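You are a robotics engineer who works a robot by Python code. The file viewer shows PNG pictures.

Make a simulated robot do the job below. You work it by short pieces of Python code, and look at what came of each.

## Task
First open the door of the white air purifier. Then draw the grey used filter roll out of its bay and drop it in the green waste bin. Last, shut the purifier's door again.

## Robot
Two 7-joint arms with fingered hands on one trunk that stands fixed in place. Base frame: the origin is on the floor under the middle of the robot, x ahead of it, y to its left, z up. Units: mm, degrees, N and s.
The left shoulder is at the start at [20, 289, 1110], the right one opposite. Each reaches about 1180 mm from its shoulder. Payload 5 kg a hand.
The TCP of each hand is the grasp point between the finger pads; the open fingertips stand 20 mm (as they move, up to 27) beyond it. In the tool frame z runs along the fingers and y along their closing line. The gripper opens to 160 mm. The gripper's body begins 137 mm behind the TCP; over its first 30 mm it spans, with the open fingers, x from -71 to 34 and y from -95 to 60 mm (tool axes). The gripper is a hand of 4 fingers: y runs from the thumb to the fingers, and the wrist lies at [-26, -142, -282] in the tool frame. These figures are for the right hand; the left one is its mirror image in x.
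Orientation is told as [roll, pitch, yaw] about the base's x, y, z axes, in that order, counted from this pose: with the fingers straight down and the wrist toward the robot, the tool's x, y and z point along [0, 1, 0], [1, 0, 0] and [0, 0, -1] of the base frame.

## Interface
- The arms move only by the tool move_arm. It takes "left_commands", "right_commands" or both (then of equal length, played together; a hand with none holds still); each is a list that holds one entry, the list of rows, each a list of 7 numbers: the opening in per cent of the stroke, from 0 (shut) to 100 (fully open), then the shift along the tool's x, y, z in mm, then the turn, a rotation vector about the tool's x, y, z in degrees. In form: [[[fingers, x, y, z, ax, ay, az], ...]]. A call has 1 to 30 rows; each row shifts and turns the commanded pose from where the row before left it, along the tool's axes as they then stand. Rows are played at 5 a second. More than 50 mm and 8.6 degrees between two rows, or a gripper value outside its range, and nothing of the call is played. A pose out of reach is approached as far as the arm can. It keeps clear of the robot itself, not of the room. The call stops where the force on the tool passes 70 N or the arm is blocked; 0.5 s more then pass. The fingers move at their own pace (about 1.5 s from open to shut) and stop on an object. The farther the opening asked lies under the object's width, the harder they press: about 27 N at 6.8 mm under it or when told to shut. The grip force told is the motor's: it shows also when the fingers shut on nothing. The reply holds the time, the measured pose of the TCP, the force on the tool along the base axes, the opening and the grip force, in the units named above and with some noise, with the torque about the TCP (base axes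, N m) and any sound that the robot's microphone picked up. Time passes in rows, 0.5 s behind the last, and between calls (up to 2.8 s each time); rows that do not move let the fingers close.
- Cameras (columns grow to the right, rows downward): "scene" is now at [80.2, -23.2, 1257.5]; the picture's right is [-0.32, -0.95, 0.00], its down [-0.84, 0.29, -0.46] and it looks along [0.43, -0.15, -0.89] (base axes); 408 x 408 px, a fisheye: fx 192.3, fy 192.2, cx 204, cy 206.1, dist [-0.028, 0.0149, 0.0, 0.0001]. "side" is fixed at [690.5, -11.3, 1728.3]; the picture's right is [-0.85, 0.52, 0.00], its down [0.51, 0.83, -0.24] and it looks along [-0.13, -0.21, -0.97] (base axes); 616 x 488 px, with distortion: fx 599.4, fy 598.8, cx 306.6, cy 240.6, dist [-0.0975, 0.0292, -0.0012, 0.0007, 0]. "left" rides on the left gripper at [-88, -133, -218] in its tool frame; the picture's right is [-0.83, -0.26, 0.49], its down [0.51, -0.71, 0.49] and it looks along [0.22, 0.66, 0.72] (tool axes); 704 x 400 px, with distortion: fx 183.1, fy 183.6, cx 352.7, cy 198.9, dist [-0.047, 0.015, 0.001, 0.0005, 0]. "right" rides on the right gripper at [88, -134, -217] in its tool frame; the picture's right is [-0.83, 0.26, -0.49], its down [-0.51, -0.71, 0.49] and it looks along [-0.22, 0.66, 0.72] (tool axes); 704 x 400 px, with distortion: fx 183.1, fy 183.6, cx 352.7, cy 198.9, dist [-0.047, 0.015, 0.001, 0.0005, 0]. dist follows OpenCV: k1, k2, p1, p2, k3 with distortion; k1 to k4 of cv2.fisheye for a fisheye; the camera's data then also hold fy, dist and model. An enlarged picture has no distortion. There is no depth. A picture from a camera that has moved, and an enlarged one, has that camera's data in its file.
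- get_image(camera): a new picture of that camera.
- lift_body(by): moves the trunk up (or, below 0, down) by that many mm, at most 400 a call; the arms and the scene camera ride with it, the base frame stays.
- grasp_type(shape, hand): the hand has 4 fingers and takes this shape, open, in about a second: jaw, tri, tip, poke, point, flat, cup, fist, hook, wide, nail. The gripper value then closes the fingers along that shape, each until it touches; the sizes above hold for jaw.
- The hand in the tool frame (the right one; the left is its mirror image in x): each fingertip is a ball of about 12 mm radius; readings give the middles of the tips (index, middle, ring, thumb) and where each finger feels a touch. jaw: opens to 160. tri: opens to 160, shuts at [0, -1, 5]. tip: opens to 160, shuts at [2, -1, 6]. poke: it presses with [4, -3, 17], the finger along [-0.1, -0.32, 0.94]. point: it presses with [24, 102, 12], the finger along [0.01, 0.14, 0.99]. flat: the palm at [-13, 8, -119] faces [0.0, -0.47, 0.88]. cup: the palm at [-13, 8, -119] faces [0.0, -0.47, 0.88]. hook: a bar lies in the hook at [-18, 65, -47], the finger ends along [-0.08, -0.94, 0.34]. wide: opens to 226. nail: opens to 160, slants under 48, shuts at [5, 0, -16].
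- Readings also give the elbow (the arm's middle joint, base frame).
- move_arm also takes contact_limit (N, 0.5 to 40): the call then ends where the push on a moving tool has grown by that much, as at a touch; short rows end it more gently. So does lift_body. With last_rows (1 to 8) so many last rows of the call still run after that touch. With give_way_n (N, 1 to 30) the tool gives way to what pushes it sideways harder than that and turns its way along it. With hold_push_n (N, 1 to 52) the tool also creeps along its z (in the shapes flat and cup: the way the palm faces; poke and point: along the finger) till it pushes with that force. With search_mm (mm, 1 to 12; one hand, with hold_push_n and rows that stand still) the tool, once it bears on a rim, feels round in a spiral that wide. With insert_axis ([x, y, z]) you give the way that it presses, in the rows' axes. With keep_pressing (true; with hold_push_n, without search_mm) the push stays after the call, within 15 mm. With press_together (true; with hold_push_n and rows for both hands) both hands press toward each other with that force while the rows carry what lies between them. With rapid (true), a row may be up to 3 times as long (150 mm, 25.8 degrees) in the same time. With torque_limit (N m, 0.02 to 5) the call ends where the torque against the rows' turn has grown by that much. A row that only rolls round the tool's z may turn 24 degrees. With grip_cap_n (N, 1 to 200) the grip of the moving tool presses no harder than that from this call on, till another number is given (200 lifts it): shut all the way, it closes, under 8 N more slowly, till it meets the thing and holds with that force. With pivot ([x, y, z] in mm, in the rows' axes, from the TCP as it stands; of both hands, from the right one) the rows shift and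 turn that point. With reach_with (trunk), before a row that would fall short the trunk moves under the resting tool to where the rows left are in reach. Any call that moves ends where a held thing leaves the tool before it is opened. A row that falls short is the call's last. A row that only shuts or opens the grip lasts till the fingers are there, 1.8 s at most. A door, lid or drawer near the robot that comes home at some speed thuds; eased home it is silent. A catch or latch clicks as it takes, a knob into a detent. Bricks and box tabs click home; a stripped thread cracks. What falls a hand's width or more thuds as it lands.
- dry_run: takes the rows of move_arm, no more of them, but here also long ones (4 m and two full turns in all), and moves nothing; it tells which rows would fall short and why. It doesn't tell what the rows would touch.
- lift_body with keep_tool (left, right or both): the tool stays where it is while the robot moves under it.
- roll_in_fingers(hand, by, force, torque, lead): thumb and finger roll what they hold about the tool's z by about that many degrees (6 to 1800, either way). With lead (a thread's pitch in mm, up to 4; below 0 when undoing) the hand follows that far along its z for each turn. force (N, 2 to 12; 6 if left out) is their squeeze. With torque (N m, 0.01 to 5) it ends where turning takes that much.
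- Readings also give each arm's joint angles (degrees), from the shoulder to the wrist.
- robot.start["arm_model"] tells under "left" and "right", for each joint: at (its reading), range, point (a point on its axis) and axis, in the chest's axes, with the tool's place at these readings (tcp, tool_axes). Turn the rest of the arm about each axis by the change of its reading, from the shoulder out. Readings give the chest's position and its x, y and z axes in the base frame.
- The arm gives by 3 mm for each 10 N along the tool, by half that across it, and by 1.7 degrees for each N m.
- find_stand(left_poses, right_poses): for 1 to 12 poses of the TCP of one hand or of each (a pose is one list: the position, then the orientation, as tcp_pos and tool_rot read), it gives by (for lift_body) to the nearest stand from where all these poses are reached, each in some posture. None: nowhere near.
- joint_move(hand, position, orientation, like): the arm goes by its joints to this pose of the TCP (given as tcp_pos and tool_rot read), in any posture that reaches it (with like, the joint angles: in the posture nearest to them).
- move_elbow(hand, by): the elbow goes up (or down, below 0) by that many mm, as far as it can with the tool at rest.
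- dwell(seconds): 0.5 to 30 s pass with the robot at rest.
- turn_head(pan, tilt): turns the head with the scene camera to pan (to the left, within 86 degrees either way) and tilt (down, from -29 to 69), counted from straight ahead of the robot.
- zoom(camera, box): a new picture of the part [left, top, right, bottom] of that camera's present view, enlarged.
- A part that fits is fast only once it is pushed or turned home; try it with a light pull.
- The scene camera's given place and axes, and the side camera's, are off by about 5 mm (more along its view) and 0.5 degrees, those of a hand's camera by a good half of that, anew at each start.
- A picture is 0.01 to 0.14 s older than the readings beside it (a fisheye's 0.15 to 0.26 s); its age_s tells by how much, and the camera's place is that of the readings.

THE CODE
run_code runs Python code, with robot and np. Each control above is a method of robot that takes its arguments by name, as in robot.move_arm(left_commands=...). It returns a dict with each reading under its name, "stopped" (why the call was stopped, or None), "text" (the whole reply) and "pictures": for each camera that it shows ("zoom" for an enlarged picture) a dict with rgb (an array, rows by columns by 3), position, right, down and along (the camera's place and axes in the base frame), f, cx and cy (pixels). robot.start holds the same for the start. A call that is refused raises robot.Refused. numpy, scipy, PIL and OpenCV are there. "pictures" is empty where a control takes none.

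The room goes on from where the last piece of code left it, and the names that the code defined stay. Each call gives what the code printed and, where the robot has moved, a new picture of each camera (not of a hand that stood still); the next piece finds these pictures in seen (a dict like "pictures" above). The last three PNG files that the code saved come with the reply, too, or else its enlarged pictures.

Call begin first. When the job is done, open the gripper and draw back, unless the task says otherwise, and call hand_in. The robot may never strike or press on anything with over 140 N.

Request:
begin()

```text
The code runs in /workdir/runs/start0.
time_s: 0.0
left_tcp_pos: [637.7, -5.0, 699.4]
left_tool_rot: [0.0, 0.1, 0.0]
left_wrist_force: [0.5, 0.4, 0.0]
left_moment: [0.01, 0.01, -0.01]
left_gripper_width: 159.6
left_finger_force: 0.2
left_shape: jaw
left_fingertips: [[-10.2, 90.7, 4.9], [18.9, 91.8, 5.8], [48.0, 93.0, 0.2], [-0.1, -92.4, 2.3]]
left_joint angles: [125.5, -7.5, 30.9, 109.5, 58.6, 37.2, -46.1]
left_elbow: [393.4, 213.7, 1343.3]
right_tcp_pos: [309.8, -277.7, 526.1]
right_tool_rot: [0.1, 0.1, -0.1]
right_wrist_force: [0.4, -0.5, 0.4]
right_moment: [0.01, -0.01, 0.01]
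right_gripper_width: 159.6
right_finger_force: 0.1
right_shape: jaw
right_fingertips: [[11.2, 91.6, 4.9], [-20.0, 92.4, 6.5], [-48.0, 92.9, -0.1], [0.3, -92.5, 3.6]]
right_joint angles: [91.8, 9.9, 1.7, 144.1, -4.3, 89.2, -9.0]
right_elbow: [460.3, -365.9, 1089.4]
trunk travel left (down, up): [-112.0, 578.0]
chest position: [7.9, -2.0, 1109.8]
chest axes: [[1.0, 0.0, -0.0066], [0.0, 1.0, 0.0017], [0.0066, -0.0017, 1.0]]
head pan, tilt: [-18.8, 62.4]
at 0 s; pictures: scene, right, left, side
```

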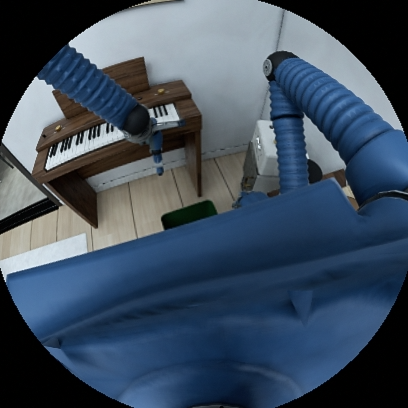

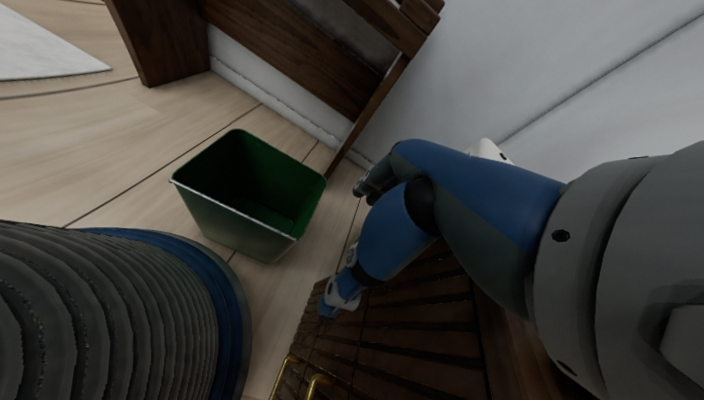

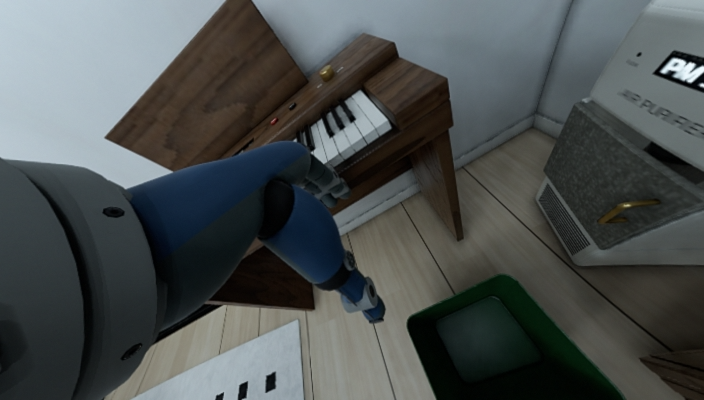

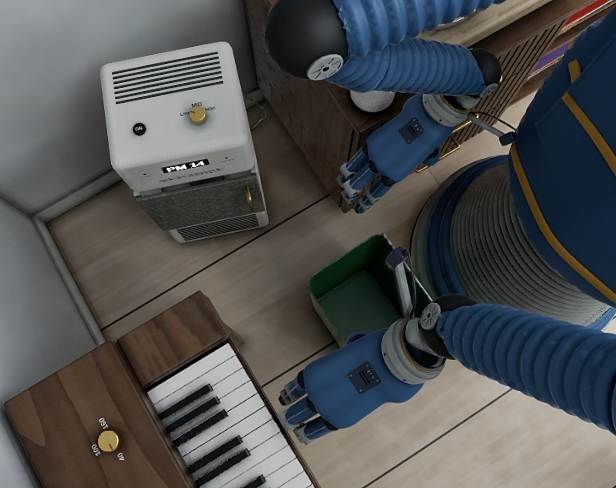

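```python
import numpy as np, cv2
from PIL import Image
print(robot.start.keys())
print(robot.start['arm_model'])
for k,v in robot.start['pictures'].items():
    print(k,{a:(b if a!='rgb' else b.shape) for a,b in v.items()})
z1=robot.zoom(camera='side',box=[90,100,290,260])
z2=robot.zoom(camera='left',box=[504,60,704,280])
print({a:(b if a!='rgb' else b.shape) for a,b in z1['pictures']['zoom'].items()})
```

```text
dict_keys(['stopped', 'text', 'time_s', 'left_tcp_pos', 'left_tool_rot', 'left_wrist_force', 'left_moment', 'left_gripper_width', 'left_finger_force', 'left_shape', 'left_fingertips', 'left_joint angles', 'left_elbow', 'right_tcp_pos', 'right_tool_rot', 'right_wrist_force', 'right_moment', 'right_gripper_width', 'right_finger_force', 'right_shape', 'right_fingertips', 'right_joint angles', 'right_elbow', 'trunk travel left (down, up)', 'chest position', 'chest axes', 'head pan, tilt', 'pictures', 'arm_model'])
{'left': {'at': [125.54, -7.53, 30.85, 109.47, 58.6, 37.16, -46.06], 'range': [[-66.0, 170.0], [-23.0, 147.0], [-147.0, 147.0], [2.0, 144.0], [-164.0, 164.0], [-115.0, 115.0], [-172.0, 172.0]], 'point': [[12.7, 210.1, 0.7], [12.7, 291.0, 0.5], [120.4, 273.5, 78.6], [387.3, 215.1, 235.3], [439.3, 147.3, 128.8], [483.0, 24.5, -119.8], [516.7, 24.4, -163.3]], 'axis': [[0.0, -1.0, 0.0017], [-0.5866, 0.0014, 0.8099], [-0.8029, 0.13, -0.5818], [0.3919, 0.8505, -0.3508], [-0.1559, 0.4372, 0.8858], [0.5697, -0.6928, 0.4422], [-0.6117, 0.002, 0.7911]], 'slides': [False, False, False, False, False, False, False], 'tcp': [629.0, -2.6, -399.9], 'tool_axes': [[0.0, 1.0, -0.0025], [0.9999, 0.0001, 0.0124], [0.0124, -0.0025, -0.9999]]}, 'right': {'at': [91.76, 9.9, 1.73, 144.11, -4.29, 89.19, -9.04], 'range': [[-66.0, 170.0], [-23.0, 147.0], [-147.0, 147.0], [2.0, 144.0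], [-164.0, 164.0], [-115.0, 115.0], [-172.0, 172.0]], 'point': [[12.6, -206.4, 1.4], [12.6, -287.2, 1.5], [144.7, -310.3, 6.5], [454.3, -363.1, -16.5], [373.5, -345.2, -125.1], [156.6, -301.5, -297.9], [190.2, -301.6, -341.4]], 'axis': [[0.0, -1.0, 0.0017], [0.0373, -0.0017, -0.9993], [0.9844, -0.172, 0.037], [0.1707, 0.9847, 0.035], [-0.7726, 0.1558, -0.6154], [-0.1244, -0.9878, -0.0938], [0.6116, -0.0019, -0.7912]], 'slides': [False, False, False, False, False, False, False], 'tcp': [302.5, -275.8, -578.1], 'tool_axes': [[0.0001, 1.0, -0.0023], [0.9999, 0.0, 0.0123], [0.0123, -0.0023, -0.9999]]}}
scene {'position': array([  80.2,  -23.2, 1257.5]), 'right': array([-3.217e-01, -9.468e-01,  5.000e-04]), 'down': array([-0.8421,  0.2859, -0.4573]), 'along': array([ 0.4328, -0.1476, -0.8893]), 'f': 192.3, 'cx': 204.0, 'cy': 206.1, 'fy': 192.2, 'dist': array([-0.028 ,  0.0149,  0.    ,  0.0001]), 'model': 'fisheye', 'age_s': 0.227, 'rgb': (408, 408, 3)}
right {'position': array([ 176.4, -191.4,  745.1]), 'right': array([ 0.2581, -0.835 ,  0.4859]), 'down': array([-0.7104, -0.505 , -0.4902]), 'along': array([ 0.6547, -0.2187, -0.7236]), 'f': 183.1, 'cx': 352.7, 'cy': 198.9, 'fy': 183.6, 'dist': array([-0.047 ,  0.015 ,  0.001 ,  0.0005,  0.    ]), 'model': 'radial', 'age_s': 0.036, 'rgb': (400, 704, 3)}
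left {'position': array([505.2, -92.8, 916.7]), 'right': array([-0.2597, -0.8348, -0.4854]), 'down': array([-0.7107,  0.5056, -0.4891]), 'along': array([ 0.6538,  0.2179, -0.7247]), 'f': 183.1, 'cx': 352.7, 'cy': 198.9, 'fy': 183.6, 'dist': array([-0.047 ,  0.015 ,  0.001 ,  0.0005,  0.    ]), 'model': 'radial', 'age_s': 0.05, 'rgb': (400, 704, 3)}
side {'position': array([ 690.5,  -11.3, 1728.3]), 'right': array([-0.8529,  0.5221,  0.    ]), 'down': array([ 0.5067,  0.8279, -0.2405]), 'along': array([-0.1256, -0.2052, -0.9706]), 'f': 599.4, 'cx': 306.6, 'cy': 240.6, 'fy': 598.8, 'dist': array([-0.0975,  0.0292, -0.0012,  0.0007,  0.    ]), 'model': 'radial', 'age_s': 0.085, 'rgb': (488, 616, 3)}
{'position': array([ 690.5,  -11.3, 1728.3]), 'right': array([-0.8529,  0.5221,  0.    ]), 'down': array([ 0.5067,  0.8279, -0.2405]), 'along': array([-0.1256, -0.2052, -0.9706]), 'f': 1794.0, 'cx': 662.8, 'cy': 428.3, 'age_s': 0.085, 'rgb': (488, 616, 3)}
at 0 s; pictures: 002_zoom.png, 003_zoom.png
```

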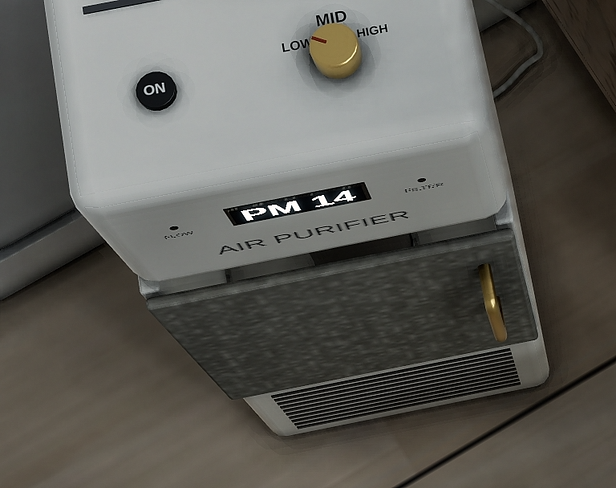

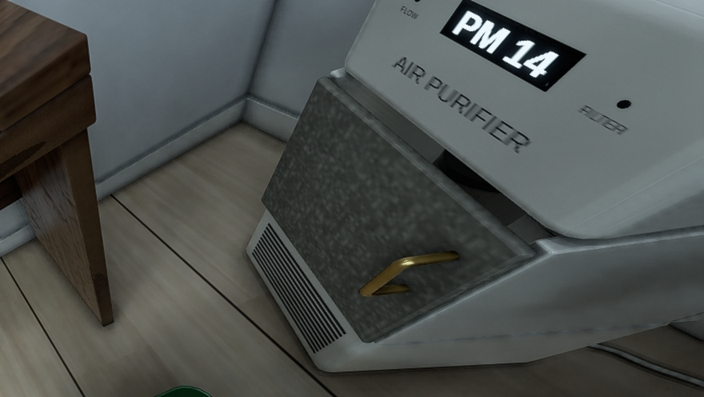

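```python
from scipy.spatial.transform import Rotation as Rot
def ray(c,u,v):
    f=c['f']; fy=c.get('fy',f)
    if 'dist' in c and c.get('dist') is not None:
        K=np.array([[f,0,c['cx']],[0,fy,c['cy']],[0,0,1.]])
        p=np.array([[[u,v]]],float)
        if c.get('model')=='fisheye':
            x,y=cv2.fisheye.undistortPoints(p,K,np.array(c['dist'],float))[0,0]
        else:
            x,y=cv2.undistortPointsIter(p,K,np.array(c['dist'],float),None,None,(3,100,1e-9))[0,0]
    else:
        x=(u-c['cx'])/f; y=(v-c['cy'])/fy
    d=x*np.array(c['right'])+y*np.array(c['down'])+np.array(c['along'])
    return np.array(c['position'],float),d/np.linalg.norm(d)
def proj(c,P):
    P=np.atleast_2d(np.array(P,float))-c['position']
    Q=np.stack([P@c['right'],P@c['down'],P@c['along']],1)
    f=c['f']; fy=c.get('fy',f)
    K=np.array([[f,0,c['cx']],[0,fy,c['cy']],[0,0,1.]])
    if c.get('dist') is not None:
        if c.get('model')=='fisheye':
            return cv2.fisheye.projectPoints(Q[None],np.zeros(3),np.zeros(3),K,np.array(c['dist'],float))[0][0]
        return cv2.projectPoints(Q,np.zeros(3),np.zeros(3),K,np.array(c['dist'],float))[0][:,0]
    return np.stack([Q[:,0]/Q[:,2]*f+c['cx'],Q[:,1]/Q[:,2]*fy+c['cy']],1)
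def tri(*obs):
    A=np.zeros((3,3));b=np.zeros(3);rs=[]
    for c,u,v in obs:
        o,d=ray(c,u,v);M=np.eye(3)-np.outer(d,d);A+=M;b+=M@o;rs.append((o,M))
    P=np.linalg.solve(A,b)
    return P.round(1),[round(float(np.linalg.norm(M@(P-o))),1) for o,M in rs]
def onz(c,u,v,z):
    o,d=ray(c,u,v);return (o+d*(z-o[2])/d[2]).round(1)
def onplane(c,u,v,p0,n):
    o,d=ray(c,u,v);n=np.array(n,float);return (o+d*((np.array(p0)-o)@n)/(d@n)).round(1)
S=z1['pictures']['zoom'];L=z2['pictures']['zoom']
print('door top far',tri((S,146,300),(L,321,78)))
print('door top near',tri((S,513,230),(L,535,256)))
print('door bot far',tri((S,230,399),(L,262,201)))
print('door bot near',tri((S,538,339),(L,364,343)))
print('handle top root',tri((S,484,267),(L,456,256)))
print('handle top out',tri((S,490,303),(L,404,262)))
print('handle bot out',tri((S,502,338),(L,363,292)))
print('flow led',tri((S,175,228),(L,417,-1)))
print('filter led',tri((S,421,180),(L,624,103)))
print('base near',tri((S,547,380),(L,322,371)), onz(S,547,380,0),onz(S,280,436,0))
P0=robot.start['pictures']
for uv in [(309,281),(384,234),(341,348)]:
    print([onz(P0['side'],*uv,z) for z in (250,300)])
print(tri((P0['side'],309,281),(P0['left'],408,318)),tri((P0['side'],309,281),(P0['left'],505,274)),tri((P0['side'],309,281),(P0['right'],327,180)))
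print(tri((P0['side'],384,234),(P0['right'],297,240)))
```

```text
door top far (array([ 802.1, -558.9,  467.8]), [1.1, 1.1])
door top near (array([ 543.2, -465.4,  468.8]), [0.0, 0.0])
door bot far (array([ 802.9, -557.4,  201. ]), [1.9, 1.9])
door bot near (array([ 545.5, -457.9,  215.6]), [0.8, 0.8])
handle top root (array([ 571.3, -467.4,  425. ]), [1.0, 1.0])
handle top out (array([ 583.1, -440. ,  422. ]), [0.7, 0.7])
handle bot out (array([ 583.1, -433.1,  352.1]), [0.3, 0.3])
flow led (array([ 750.9, -544.7,  583.1]), [0.0, 0.0])
filter led (array([ 591.9, -487.7,  583.7]), [0.1, 0.1])
base near (array([ 540.7, -473.9,   23.6]), [1.2, 1.2]) [ 539.6 -479.5    0. ] [ 794.7 -568.1    0. ]
[array([ 548.5, -231.8,  250. ]), array([ 553.3, -224.4,  300. ])]
[array([ 321.7, -235.5,  250. ]), array([ 334.2, -227.9,  300. ])]
[array([568.8, -49.3, 250. ]), array([572.9, -48. , 300. ])]
(array([ 558.6, -111.8,  895.4]), [57.0, 57.0]) (array([ 559.7, -213.2,  358.1]), [2.6, 2.6]) (array([ 556.9, -218.6,  337.4]), [0.2, 0.2])
(array([ 345.5, -221.9,  345.1]), [0.8, 0.8])
at 0 s; pictures: none, as the robot has not moved
```

```python
def up(c,name,s=2):
    Image.fromarray(c['rgb']).resize((c['rgb'].shape[1]*s,c['rgb'].shape[0]*s),Image.LANCZOS).save(name)
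up(P0['side'],'a.png');up(P0['left'],'b.png');up(P0['right'],'c.png')
```

```text
at 0 s; pictures: a.png, b.png, c.png
```

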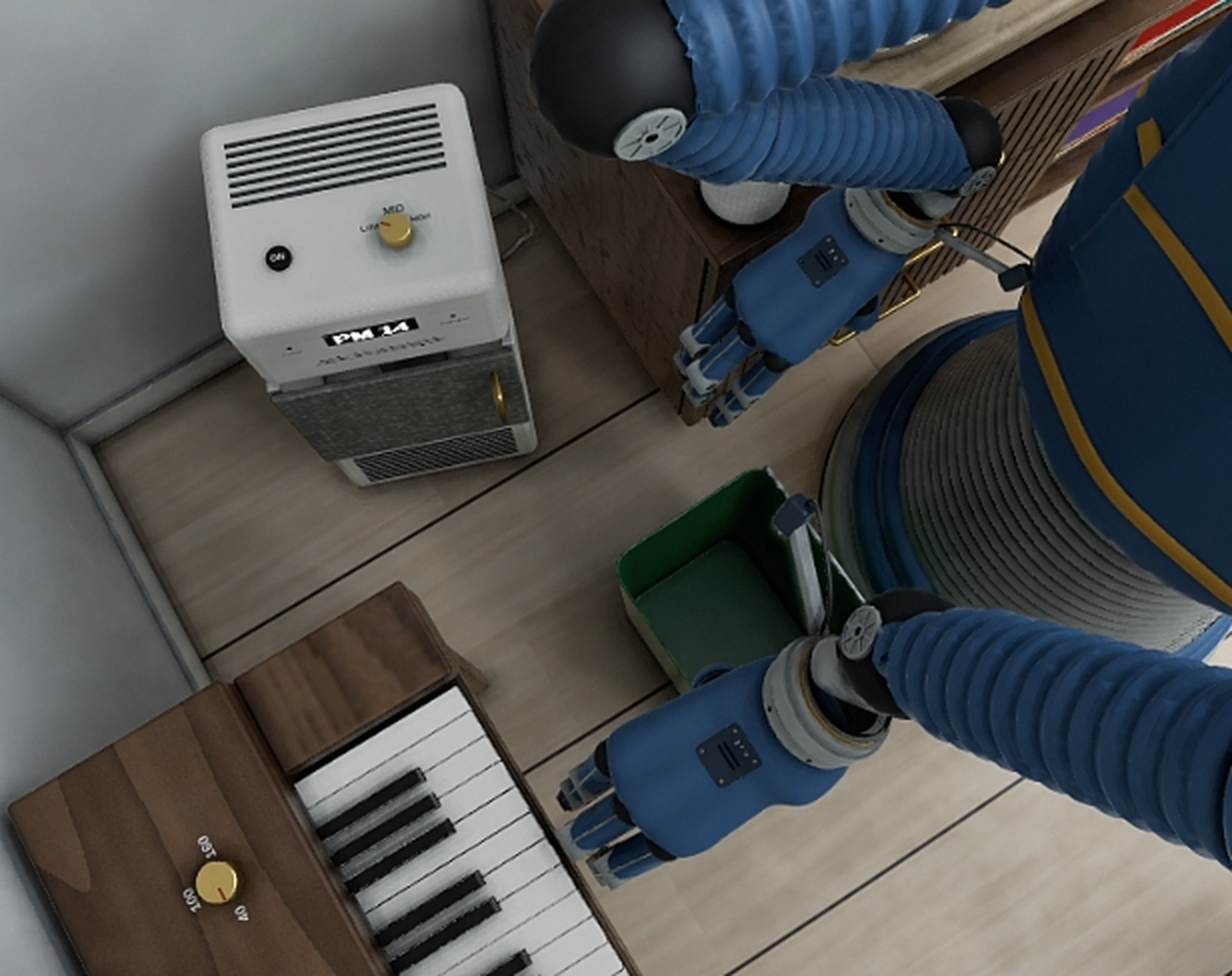

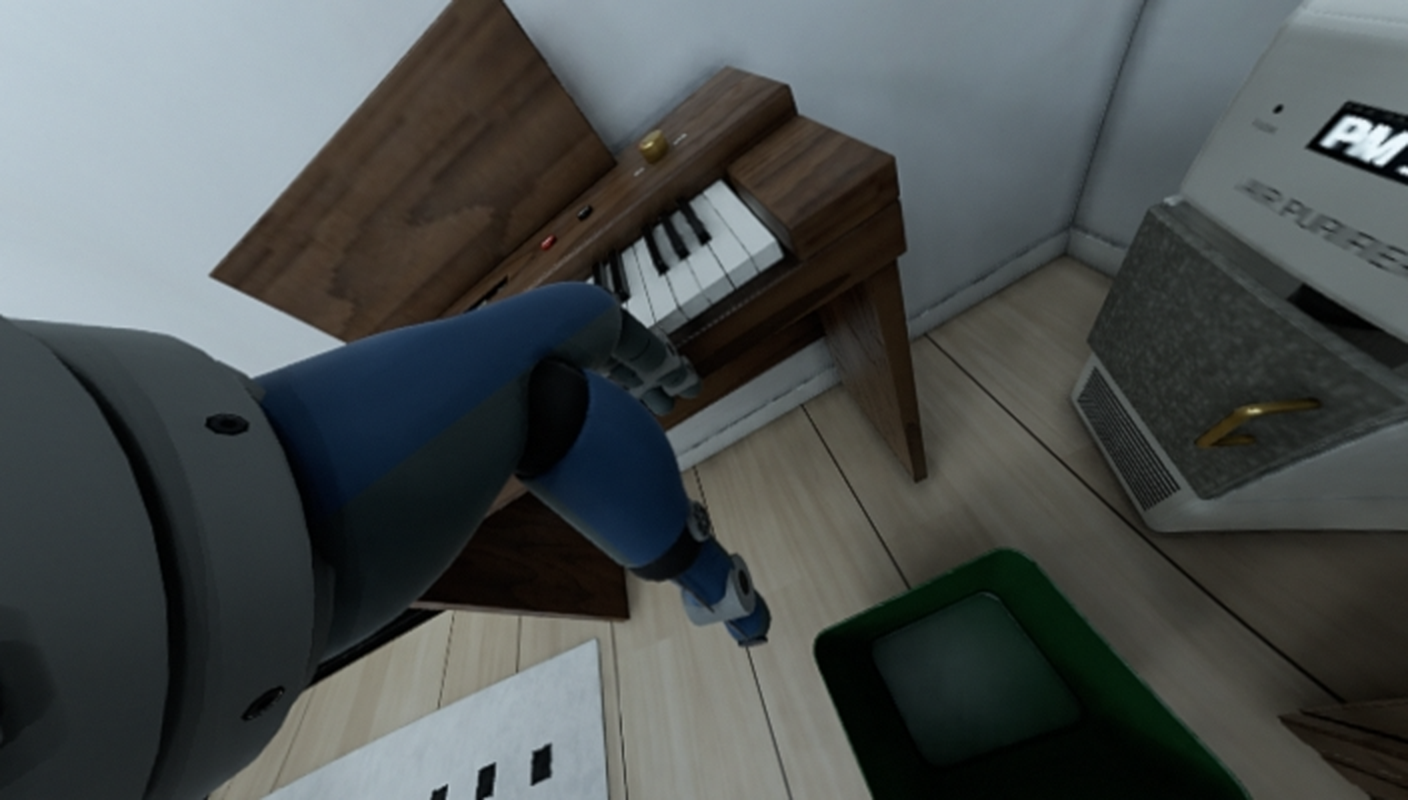

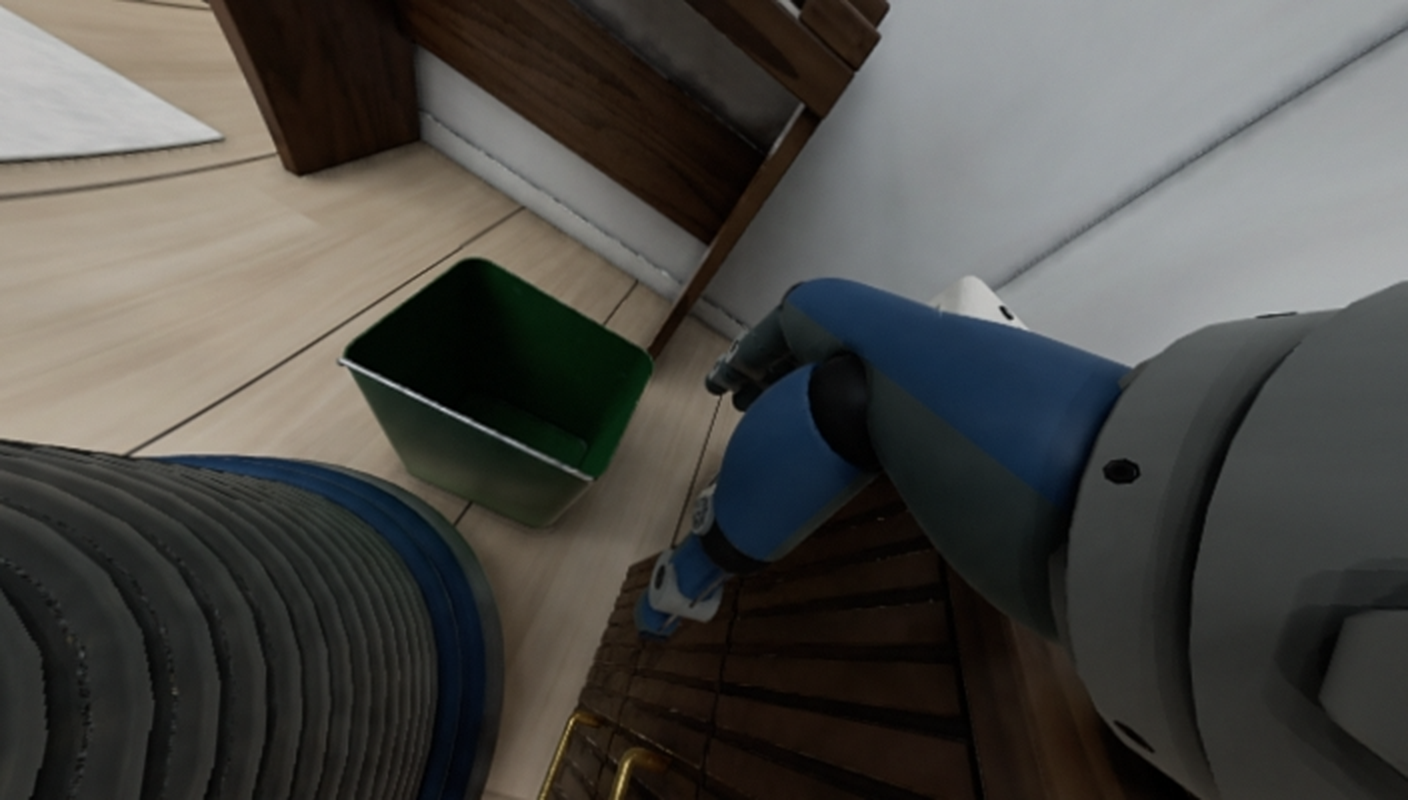

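```python
s,l,r=P0['side'],P0['left'],P0['right']
def h(c,u,v): return (c,u/2-.25,v/2-.25)
print('piano corner top',tri(h(s,400,581),h(l,893,155)))
print('piano corner top back',tri(h(s,234,683),h(l,798,115)))
print('piano foot',tri(h(s,487,690),h(l,918,482)),onz(*h(l,918,482),0))
print('cab corner top',[onz(*h(s,715,258),z) for z in (600,650,700,750,800)])
print('cab foot',onz(*h(s,690,425),0),onz(*h(l,1282,718),0),onz(*h(r,630,565),0))
print('purifier top',[ [onz(*h(s,*uv),z) for uv in [(200,135),(460,82),(503,290),(225,335)]] for z in (640,660)])
print('bin',[onz(*h(r,*uv),345) for uv in [(342,360),(470,255),(655,365),(595,480)]])
print('bin',[onz(*h(l,*uv),345) for uv in [(812,640),(1012,545)]])
print('room corner',onz(*h(s,95,445),0),onz(*h(l,1068,255),0))
```

```text
piano corner top (array([ 759. , -236.7,  753.1]), [0.7, 0.7])
piano corner top back (array([ 917. , -235.3,  751.4]), [0.2, 0.2])
piano foot (array([ 781.6, -215.1,   -3.5]), [5.5, 5.5]) [ 780.1 -220.2    0. ]
cab corner top [array([ 333.5, -396.6,  600. ]), array([ 349.3, -379.6,  650. ]), array([ 365.1, -362.5,  700. ]), array([ 381. , -345.4,  750. ]), array([ 396.8, -328.3,  800. ])]
cab foot [ 323.1 -391.8    0. ] [ 329.6 -405.8   -0. ] [ 371.5 -386.7    0. ]
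purifier top [[array([ 720.9, -777.1,  640. ]), array([ 463. , -687.2,  640. ]), array([ 541.1, -462.6,  640. ]), array([ 796.4, -565.4,  640. ])], [array([ 720.4, -763. ,  660. ]), array([ 467.2, -674.8,  660. ]), array([ 543.9, -454.3,  660. ]), array([ 794.5, -555.2,  660. ])]]
bin [array([335.9,  46.6, 345. ]), array([539.,  61., 345.]), array([ 542.5, -221.7,  345. ]), array([ 346.4, -222.9,  345. ])]
bin [array([553.3,  55.7, 345. ]), array([ 564.3, -217.4,  345. ])]
room corner [1111.8 -838.7    0. ] [1110.9 -846.9   -0. ]
at 0 s; pictures: none, as the robot has not moved
```

```python
R0=np.array([[0,1,0],[1,0,0],[0,0,-1.]]).T
def RM(rpy): return Rot.from_euler('xyz',rpy,degrees=True).as_matrix()@R0
def RPY(R): return Rot.from_matrix(R@R0.T).as_euler('xyz',degrees=True)
st=dict(robot.start)
def upd(r):
    for k,v in r.items():
        if k not in('pictures',): st[k]=v
    return r
def pose(hd): return np.array(st[hd+'_tcp_pos'],float),RM(st[hd+'_tool_rot'])
def mkrows(p,R,way,g,step=30,ang=6):
    rows=[]
    for w in way:
        p1,R1=np.array(w[0],float),w[1]
        gg=w[2] if len(w)>2 else g
        rv=Rot.from_matrix(R.T@R1).as_rotvec()
        n=int(max(1,np.ceil(np.linalg.norm(p1-p)/step),np.ceil(np.degrees(np.linalg.norm(rv))/ang)))
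        dR=Rot.from_rotvec(rv/n).as_matrix();dp=(p1-p)/n
        for i in range(n):
            rows.append([float(gg),*map(float,R.T@dp),*map(float,np.degrees(rv/n))]);R=R@dR
        p=p1
    return rows
def show(r,hd='right'):
    print('stopped:',r.get('stopped'),'t',r.get('time_s'))
    for k in ('tcp_pos','tool_rot','wrist_force','moment','gripper_width','finger_force','fingertips','joint angles','elbow'):
        print('  ',k,r.get(hd+'_'+k))
    ex=[x for x in r['text'].split('\n') if not any(x.startswith(a) for a in('left_','right_','time_s','chest','head','trunk'))]
    ex+=[x for x in r['text'].split('\n') if 'touch' in x and x.startswith(hd)]
    print('  ',ex)
def go(hd,way,g,step=30,ang=6,dry=False,**kw):
    p,R=pose(hd);rows=mkrows(p,R,way,g,step,ang)
    if dry:
        r=robot.dry_run(**{hd+'_commands':[rows[:30]]});print(len(rows),r['text']);return r
    for i in range(0,len(rows),30):
        r=upd(robot.move_arm(**{hd+'_commands':[rows[i:i+30]]},**kw))
        if r.get('stopped'): break
    show(r,hd);return r
def ori(az,a):
    # fingers point to azimuth az, a degrees below level; closing line level
    return RM([-(90-a),0,az+90])
Rg=ori(-80,40);print(Rg.round(2))
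H=np.array([583,-437,390.])
go('right',[(H-130*Rg[:,2],Rg),(H,Rg)],50,dry=True)
r=upd(robot.grasp_type(shape='tri',hand='right'));print(r['text'])
```

```text
[[-0.11  0.98  0.13]
 [ 0.63  0.17 -0.75]
 [-0.77  0.   -0.64]]
14 every row is in reach
right fingertips at the last pose, as now bent (base frame): [[672.0, -417.0, 380.0], [676.0, -436.0, 402.0], [679.0, -450.0, 428.0], [491.0, -455.0, 389.0]]
time_s: 0.9
left_tcp_pos: [638.1, -5.2, 699.2]
left_tool_rot: [0.1, 0.2, 0.0]
left_wrist_force: [0.1, -0.4, 0.3]
left_moment: [-0.02, -0.01, -0.01]
left_gripper_width: 159.6
left_finger_force: 0.0
left_shape: jaw
left_fingertips: [[-10.2, 90.7, 4.9], [18.9, 91.8, 5.8], [48.0, 93.0, 0.2], [-0.1, -92.4, 2.3]]
left_joint angles: [125.6, -7.6, 30.8, 109.4, 58.8, 37.0, -46.2]
left_elbow: [396.0, 210.8, 1342.1]
right_tcp_pos: [309.9, -278.0, 526.3]
right_tool_rot: [0.1, 0.1, -0.1]
right_wrist_force: [-0.1, 0.1, -0.1]
right_moment: [-0.03, -0.03, -0.03]
right_gripper_width: 158.5
right_finger_force: 0.0
right_shape: tri
right_fingertips: [[14.4, 91.7, 5.1], [-15.7, 91.7, 6.1], [-44.5, -11.4, -84.1], [0.3, -92.5, 3.6]]
right_joint angles: [91.9, 10.0, 1.7, 144.1, -4.3, 89.0, -9.0]
right_elbow: [460.4, -364.9, 1089.2]
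trunk travel left (down, up): [-112.0, 578.0]
chest position: [8.1, -2.0, 1109.7]
chest axes: [[1.0, 0.0, -0.0066], [0.0, 1.0, 0.0017], [0.0066, -0.0017, 1.0]]
head pan, tilt: [-18.8, 62.4]
at 1 s; pictures: scene, side
```

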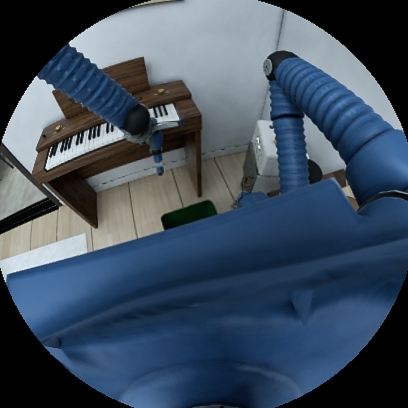

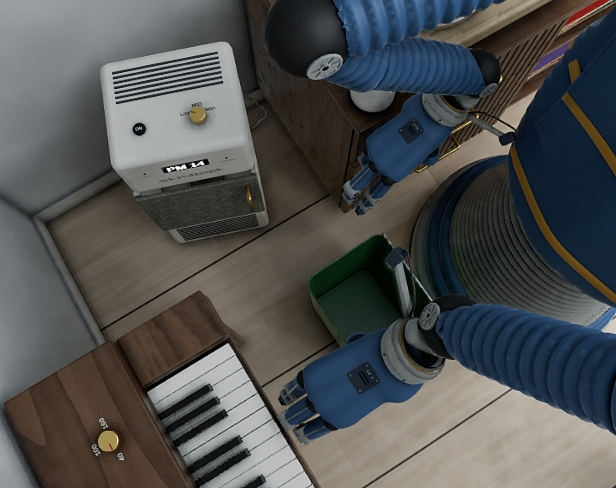

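```python
Za=robot.zoom(camera='side',box=[190,150,292,231])['pictures']['zoom']
Zb=robot.zoom(camera='left',box=[575,175,692,242])['pictures']['zoom']
Zc=robot.zoom(camera='side',box=[110,160,212,241])['pictures']['zoom']
r=go('right',[(H-130*Rg[:,2],Rg)],45,step=25,ang=5)
```

```text
stopped: None t 4.4
   tcp_pos [563.8, -338.6, 476.0]
   tool_rot [-49.9, -0.1, 10.0]
   wrist_force [-0.4, -0.7, 0.1]
   moment [0.01, 0.01, -0.02]
   gripper_width 71.8
   finger_force 0.0
   fingertips [[14.8, 48.1, 6.4], [-15.2, 48.6, 6.6], [-45.7, -10.6, -86.6], [0.0, -49.9, 3.9]]
   joint angles [92.0, -9.8, 7.9, 106.2, 44.4, 74.7, -57.8]
   elbow [460.8, -209.2, 1084.4]
   ["right joints allow a turn about the tool's z of: [340.0, -130.0]"]
at 4 s; pictures: scene, right, side, 007_zoom.png, 008_zoom.png, 009_zoom.png
```

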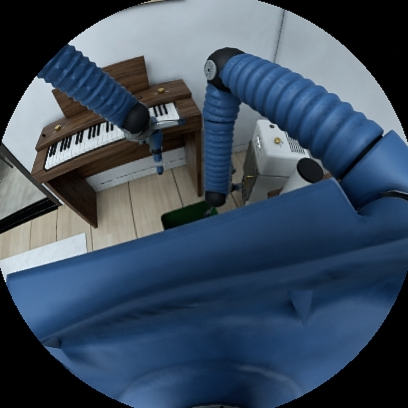

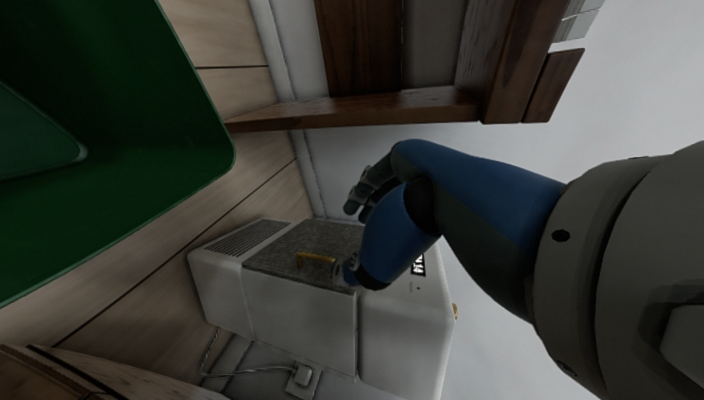

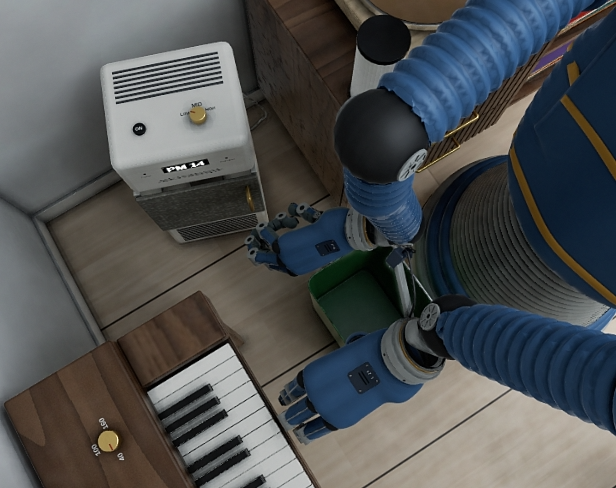

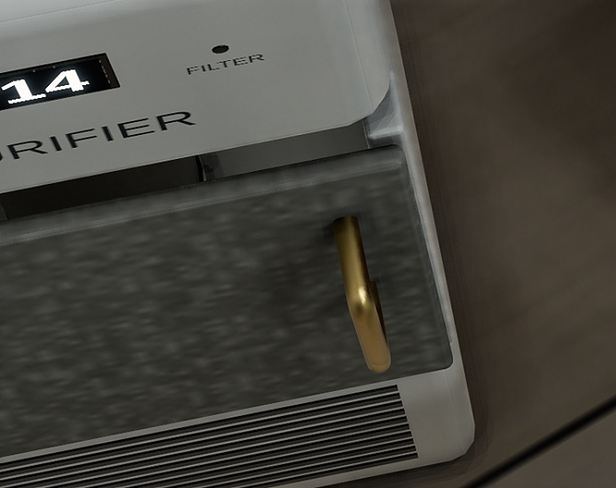

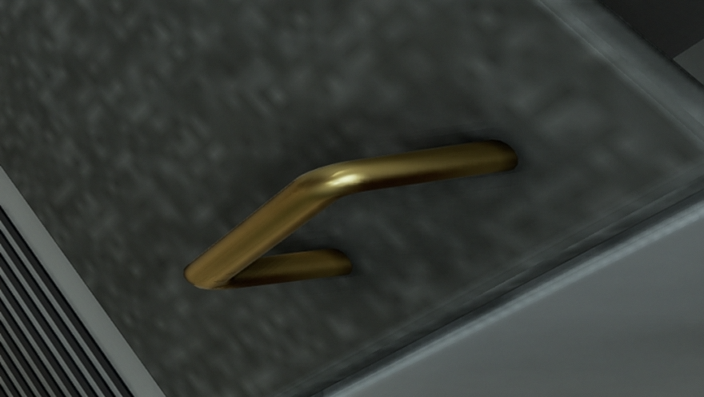

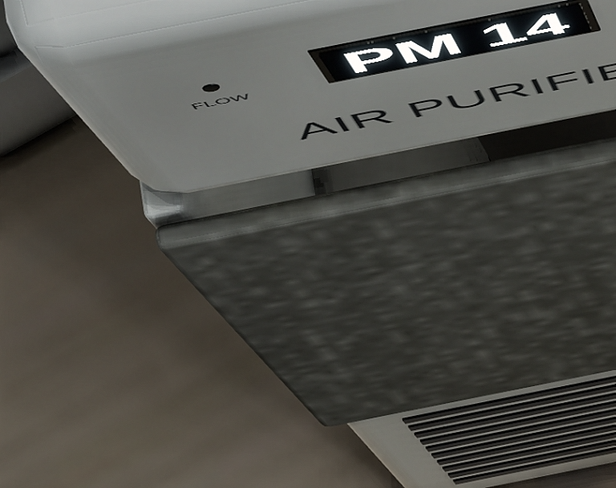

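```python
Zd=robot.zoom(camera='right',box=[270,228,387,295])['pictures']['zoom']
Ze=robot.zoom(camera='right',box=[180,190,460,350])['pictures']['zoom']
print(tri((Za,346,222),(Zb,505,157)),tri((Za,360,295),(Zb,322,182)),tri((Za,378,362),(Zb,203,274)))
```

```text
(array([ 571.5, -467.3,  424.3]), [0.2, 0.2]) (array([ 583.2, -439.7,  417.9]), [2.4, 2.4]) (array([ 583.8, -435.3,  349.3]), [0.3, 0.3])
at 4 s; pictures: 012_zoom.png, 013_zoom.png
```

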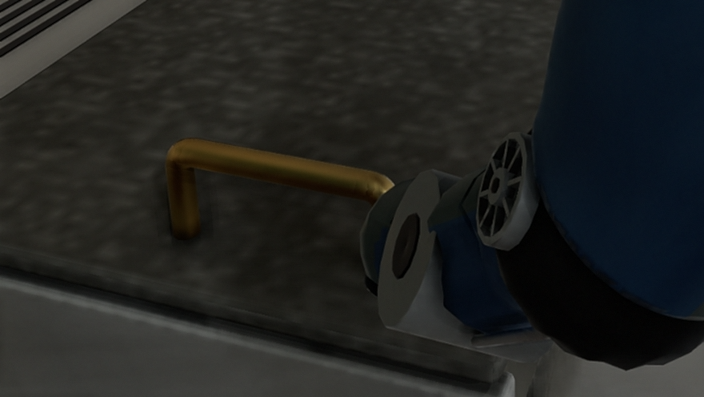

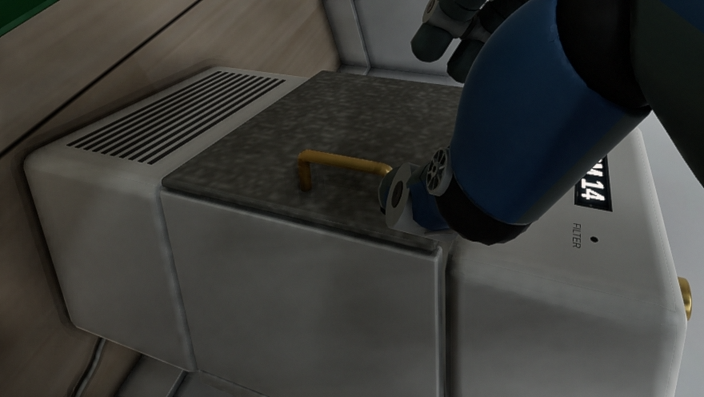

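```python
print('bot corner',tri((Zd,181,153),(Zb,203,274)),tri((Zd,181,153),(Za,378,362)),tri((Zd,181,153),(Za,378,362),(Zb,203,274)))
print('top corner',tri((Zd,381,187),(Zb,320,184)),tri((Zd,381,187),(Za,360,300),(Zb,320,184)))
print('bot root',tri((Zd,185,232),(Zb,342,262)))
print('door bot near',tri((Ze,162,182),(L,362,341)),tri((Ze,162,182),(L,362,341),(S,538,339)))
print('door bot far',tri((Ze,322,70),(L,262,201)),tri((Ze,322,70),(L,262,201),(Zc,325,426)))
print('filter led',tri((Ze,594,239),(L,624,103)),tri((Ze,594,239),(L,624,103),(Za,220,49)))
```

```text
bot corner (array([ 586.6, -440.2,  338.4]), [1.8, 1.8]) (array([ 584.3, -436.7,  340.8]), [1.9, 1.9]) (array([ 584.6, -437.8,  341.1]), [2.5, 1.7, 1.9])
top corner (array([ 585.8, -436.4,  417.3]), [1.4, 1.4]) (array([ 584.7, -437.4,  417.6]), [3.0, 3.1, 0.1])
bot root (array([ 574.3, -471. ,  337.2]), [2.4, 2.4])
door bot near (array([ 549.7, -466.6,  198.8]), [1.5, 1.5]) (array([ 547. , -460.7,  206.6]), [2.1, 2.8, 1.9])
door bot far (array([ 801.7, -551.6,  205.9]), [4.4, 4.4]) (array([ 802.7, -553. ,  204.6]), [4.6, 4.2, 0.5])
filter led (array([ 594.6, -491.2,  579.3]), [2.0, 2.0]) (array([ 593. , -489.3,  579.9]), [2.7, 1.9, 1.7])
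at 4 s; pictures: none, as the robot has not moved
```

```python
H=np.array([585,-438,380.]);Rg=ori(-90,38)
r=go('right',[(H-90*Rg[:,2],Rg)],24,step=20,ang=4)
r=go('right',[(H-35*Rg[:,2],Rg)],24,step=10,contact_limit=5)
Za=robot.zoom(camera='side',box=[200,150,322,247])['pictures']['zoom']
Zb=robot.zoom(camera='left',box=[545,165,704,255])['pictures']['zoom']
Zd=robot.zoom(camera='right',box=[290,180,430,260])['pictures']['zoom']
```

```text
stopped: None t 5.8
   tcp_pos [587.0, -365.3, 433.2]
   tool_rot [-52.2, 0.2, 0.1]
   wrist_force [-0.9, 0.6, 0.7]
   moment [0.05, -0.01, 0.04]
   gripper_width 40.9
   finger_force 0.1
   fingertips [[15.4, 29.9, 4.9], [-15.6, 28.4, 5.5], [-44.8, -10.4, -89.7], [1.1, -27.4, 2.5]]
   joint angles [86.1, -8.3, 8.2, 92.3, 54.4, 71.7, -64.8]
   elbow [456.6, -219.6, 1042.0]
   ["right joints allow a turn about the tool's z of: [90.0, -70.0]"]
stopped: None t 8.8
   tcp_pos [585.1, -411.0, 402.7]
   tool_rot [-52.1, 0.0, 0.2]
   wrist_force [-0.1, -0.2, 0.3]
   moment [0.0, 0.0, -0.01]
   gripper_width 38.1
   finger_force 0.0
   fingertips [[14.7, 31.9, 6.8], [-15.1, 31.9, 6.5], [-44.6, -10.7, -86.2], [-0.1, -32.0, 3.8]]
   joint angles [82.5, -5.5, 4.9, 89.5, 50.3, 69.7, -62.6]
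   elbow [453.9, -244.2, 1010.7]
   ["right joints allow a turn about the tool's z of: [90.0, -150.0]"]
at 9 s; pictures: scene, right, side, 016_zoom.png, 017_zoom.png, 018_zoom.png
```

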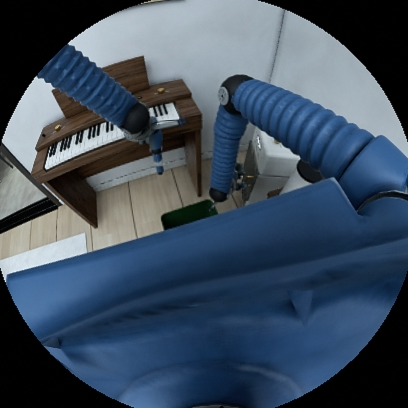

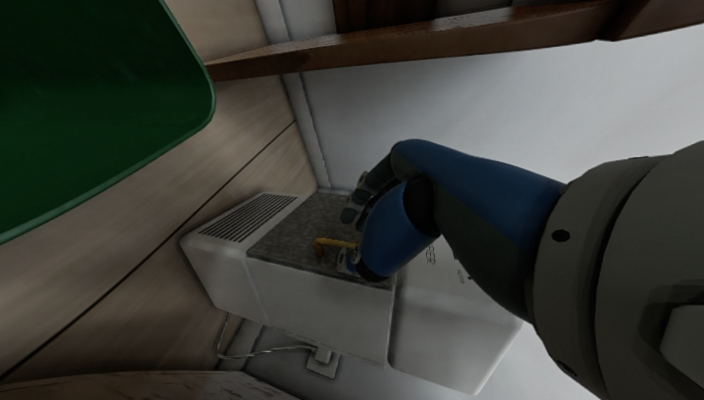

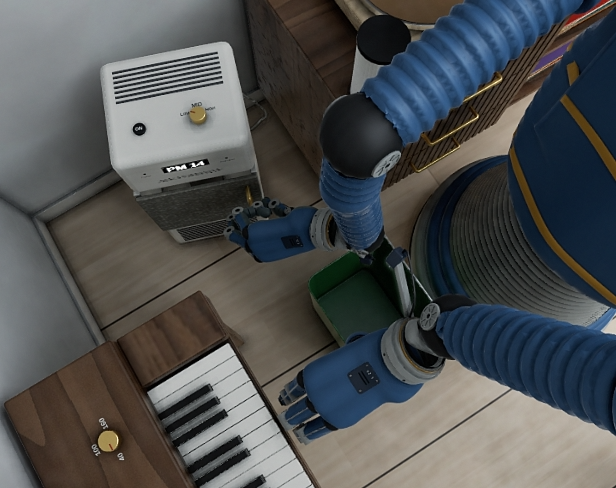

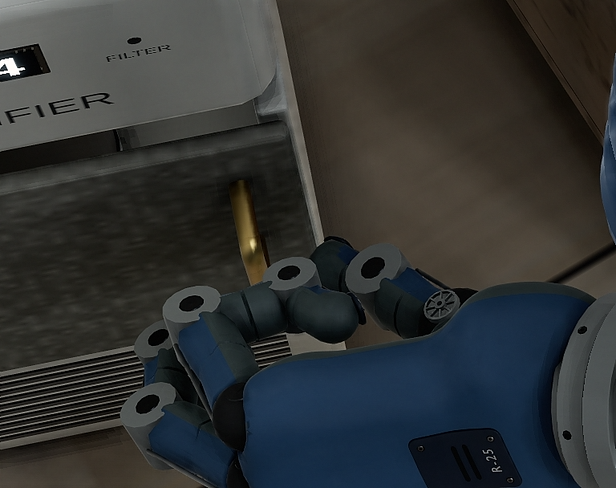

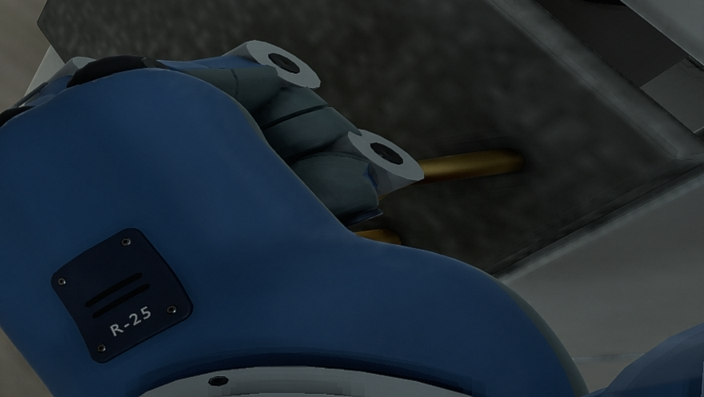

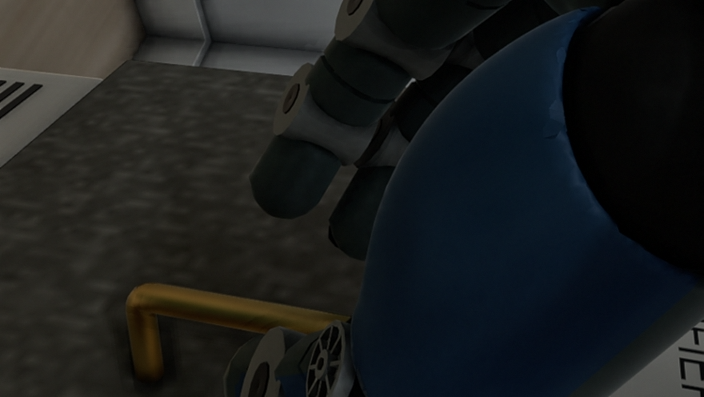

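```python
print(tri((Zd,143,299),(Ze,305,157)), proj(Zd,[[585,-438,341]]))
r=go('right',[(H,Rg)],24,step=6,contact_limit=4)
print(r['text'])
```

```text
(array([ 588.8, -443. ,  336.6]), [0.5, 0.5]) [[147.91992868 301.61896738]]
stopped: None t 10.9
   tcp_pos [585.7, -438.2, 380.4]
   tool_rot [-51.7, -0.2, 0.1]
   wrist_force [-0.1, 0.6, 0.4]
   moment [-0.04, 0.02, -0.05]
   gripper_width 37.8
   finger_force 0.1
   fingertips [[14.7, 31.9, 6.8], [-15.1, 31.9, 6.5], [-44.6, -10.7, -86.2], [-0.1, -32.0, 3.8]]
   joint angles [79.9, -3.5, 3.2, 86.6, 47.8, 68.0, -61.4]
   elbow [454.8, -257.7, 993.5]
   ["right joints allow a turn about the tool's z of: [80.0, -140.0]", 'right_touch: [-, -, -, [-10.4, -34.5, 19.5]]']
time_s: 10.9
left_tcp_pos: [638.1, -5.1, 699.3]
left_tool_rot: [0.1, 0.2, 0.0]
left_wrist_force: [0.2, -0.4, 0.6]
left_moment: [-0.01, 0.02, -0.03]
left_gripper_width: 159.6
left_finger_force: 0.0
left_shape: jaw
left_fingertips: [[-10.2, 90.7, 4.9], [18.9, 91.8, 5.8], [48.0, 93.0, 0.2], [-0.1, -92.4, 2.3]]
left_joint angles: [126.1, -7.4, 31.1, 109.7, 59.4, 37.1, -46.7]
left_elbow: [395.3, 213.3, 1341.1]
right_tcp_pos: [585.7, -438.2, 380.4]
right_tool_rot: [-51.7, -0.2, 0.1]
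right_wrist_force: [-0.1, 0.6, 0.4]
right_moment: [-0.04, 0.02, -0.05]
right_gripper_width: 37.8
right_finger_force: 0.1
right_shape: tri
right_fingertips: [[14.7, 31.9, 6.8], [-15.1, 31.9, 6.5], [-44.6, -10.7, -86.2], [-0.1, -32.0, 3.8]]
right_touch: [-, -, -, [-10.4, -34.5, 19.5]]
right_joint angles: [79.9, -3.5, 3.2, 86.6, 47.8, 68.0, -61.4]
right_elbow: [454.8, -257.7, 993.5]
right joints allow a turn about the tool's z of: [80.0, -140.0]
trunk travel left (down, up): [-107.0, 583.0]
chest position: [9.9, -1.8, 1103.7]
chest axes: [[1.0, 0.0001, -0.0077], [-0.0001, 1.0, 0.0013], [0.0077, -0.0013, 1.0]]
head pan, tilt: [-18.8, 62.4]
at 11 s; pictures: scene, right, side
```

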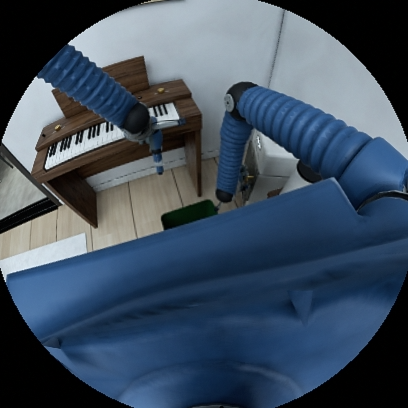

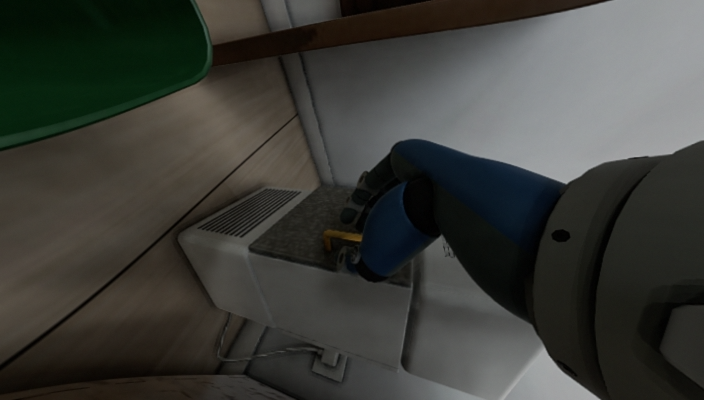

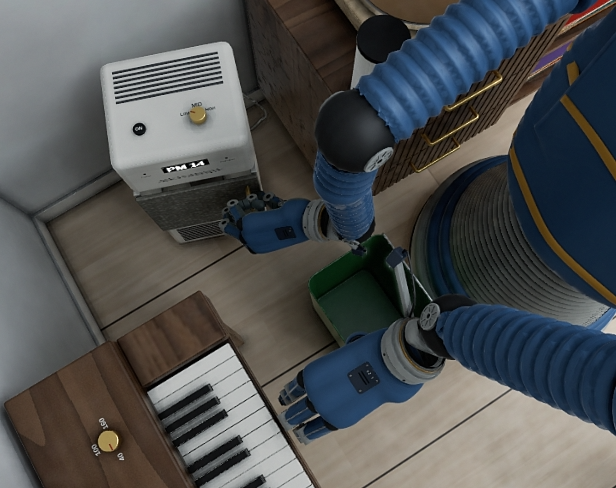

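```python
r=upd(robot.move_arm(right_commands=[[[0,0,0,0,0,0,0]]*4]));show(r)
Zd=robot.zoom(camera='right',box=[290,190,430,270])['pictures']['zoom']
```

```text
stopped: None t 13.4
   tcp_pos [585.4, -438.0, 380.5]
   tool_rot [-51.5, -0.6, 0.1]
   wrist_force [-2.9, 2.0, 0.8]
   moment [0.13, -0.28, -0.04]
   gripper_width 2.3
   finger_force 27.1
   fingertips [[15.2, 13.9, 6.4], [-17.4, 3.9, 2.0], [-45.2, -10.1, -98.8], [-0.5, -16.0, 4.2]]
   joint angles [79.8, -3.5, 3.1, 86.8, 47.5, 68.3, -60.7]
   elbow [454.8, -257.7, 993.5]
   ["right joints allow a turn about the tool's z of: [80.0, -140.0]", 'right_touch: [[15.4, 3.6, 7.4], [-10.9, 0.2, -6.1], -, [3.2, -5.4, 0.6]]']
at 13 s; pictures: scene, right, side, 023_zoom.png
```

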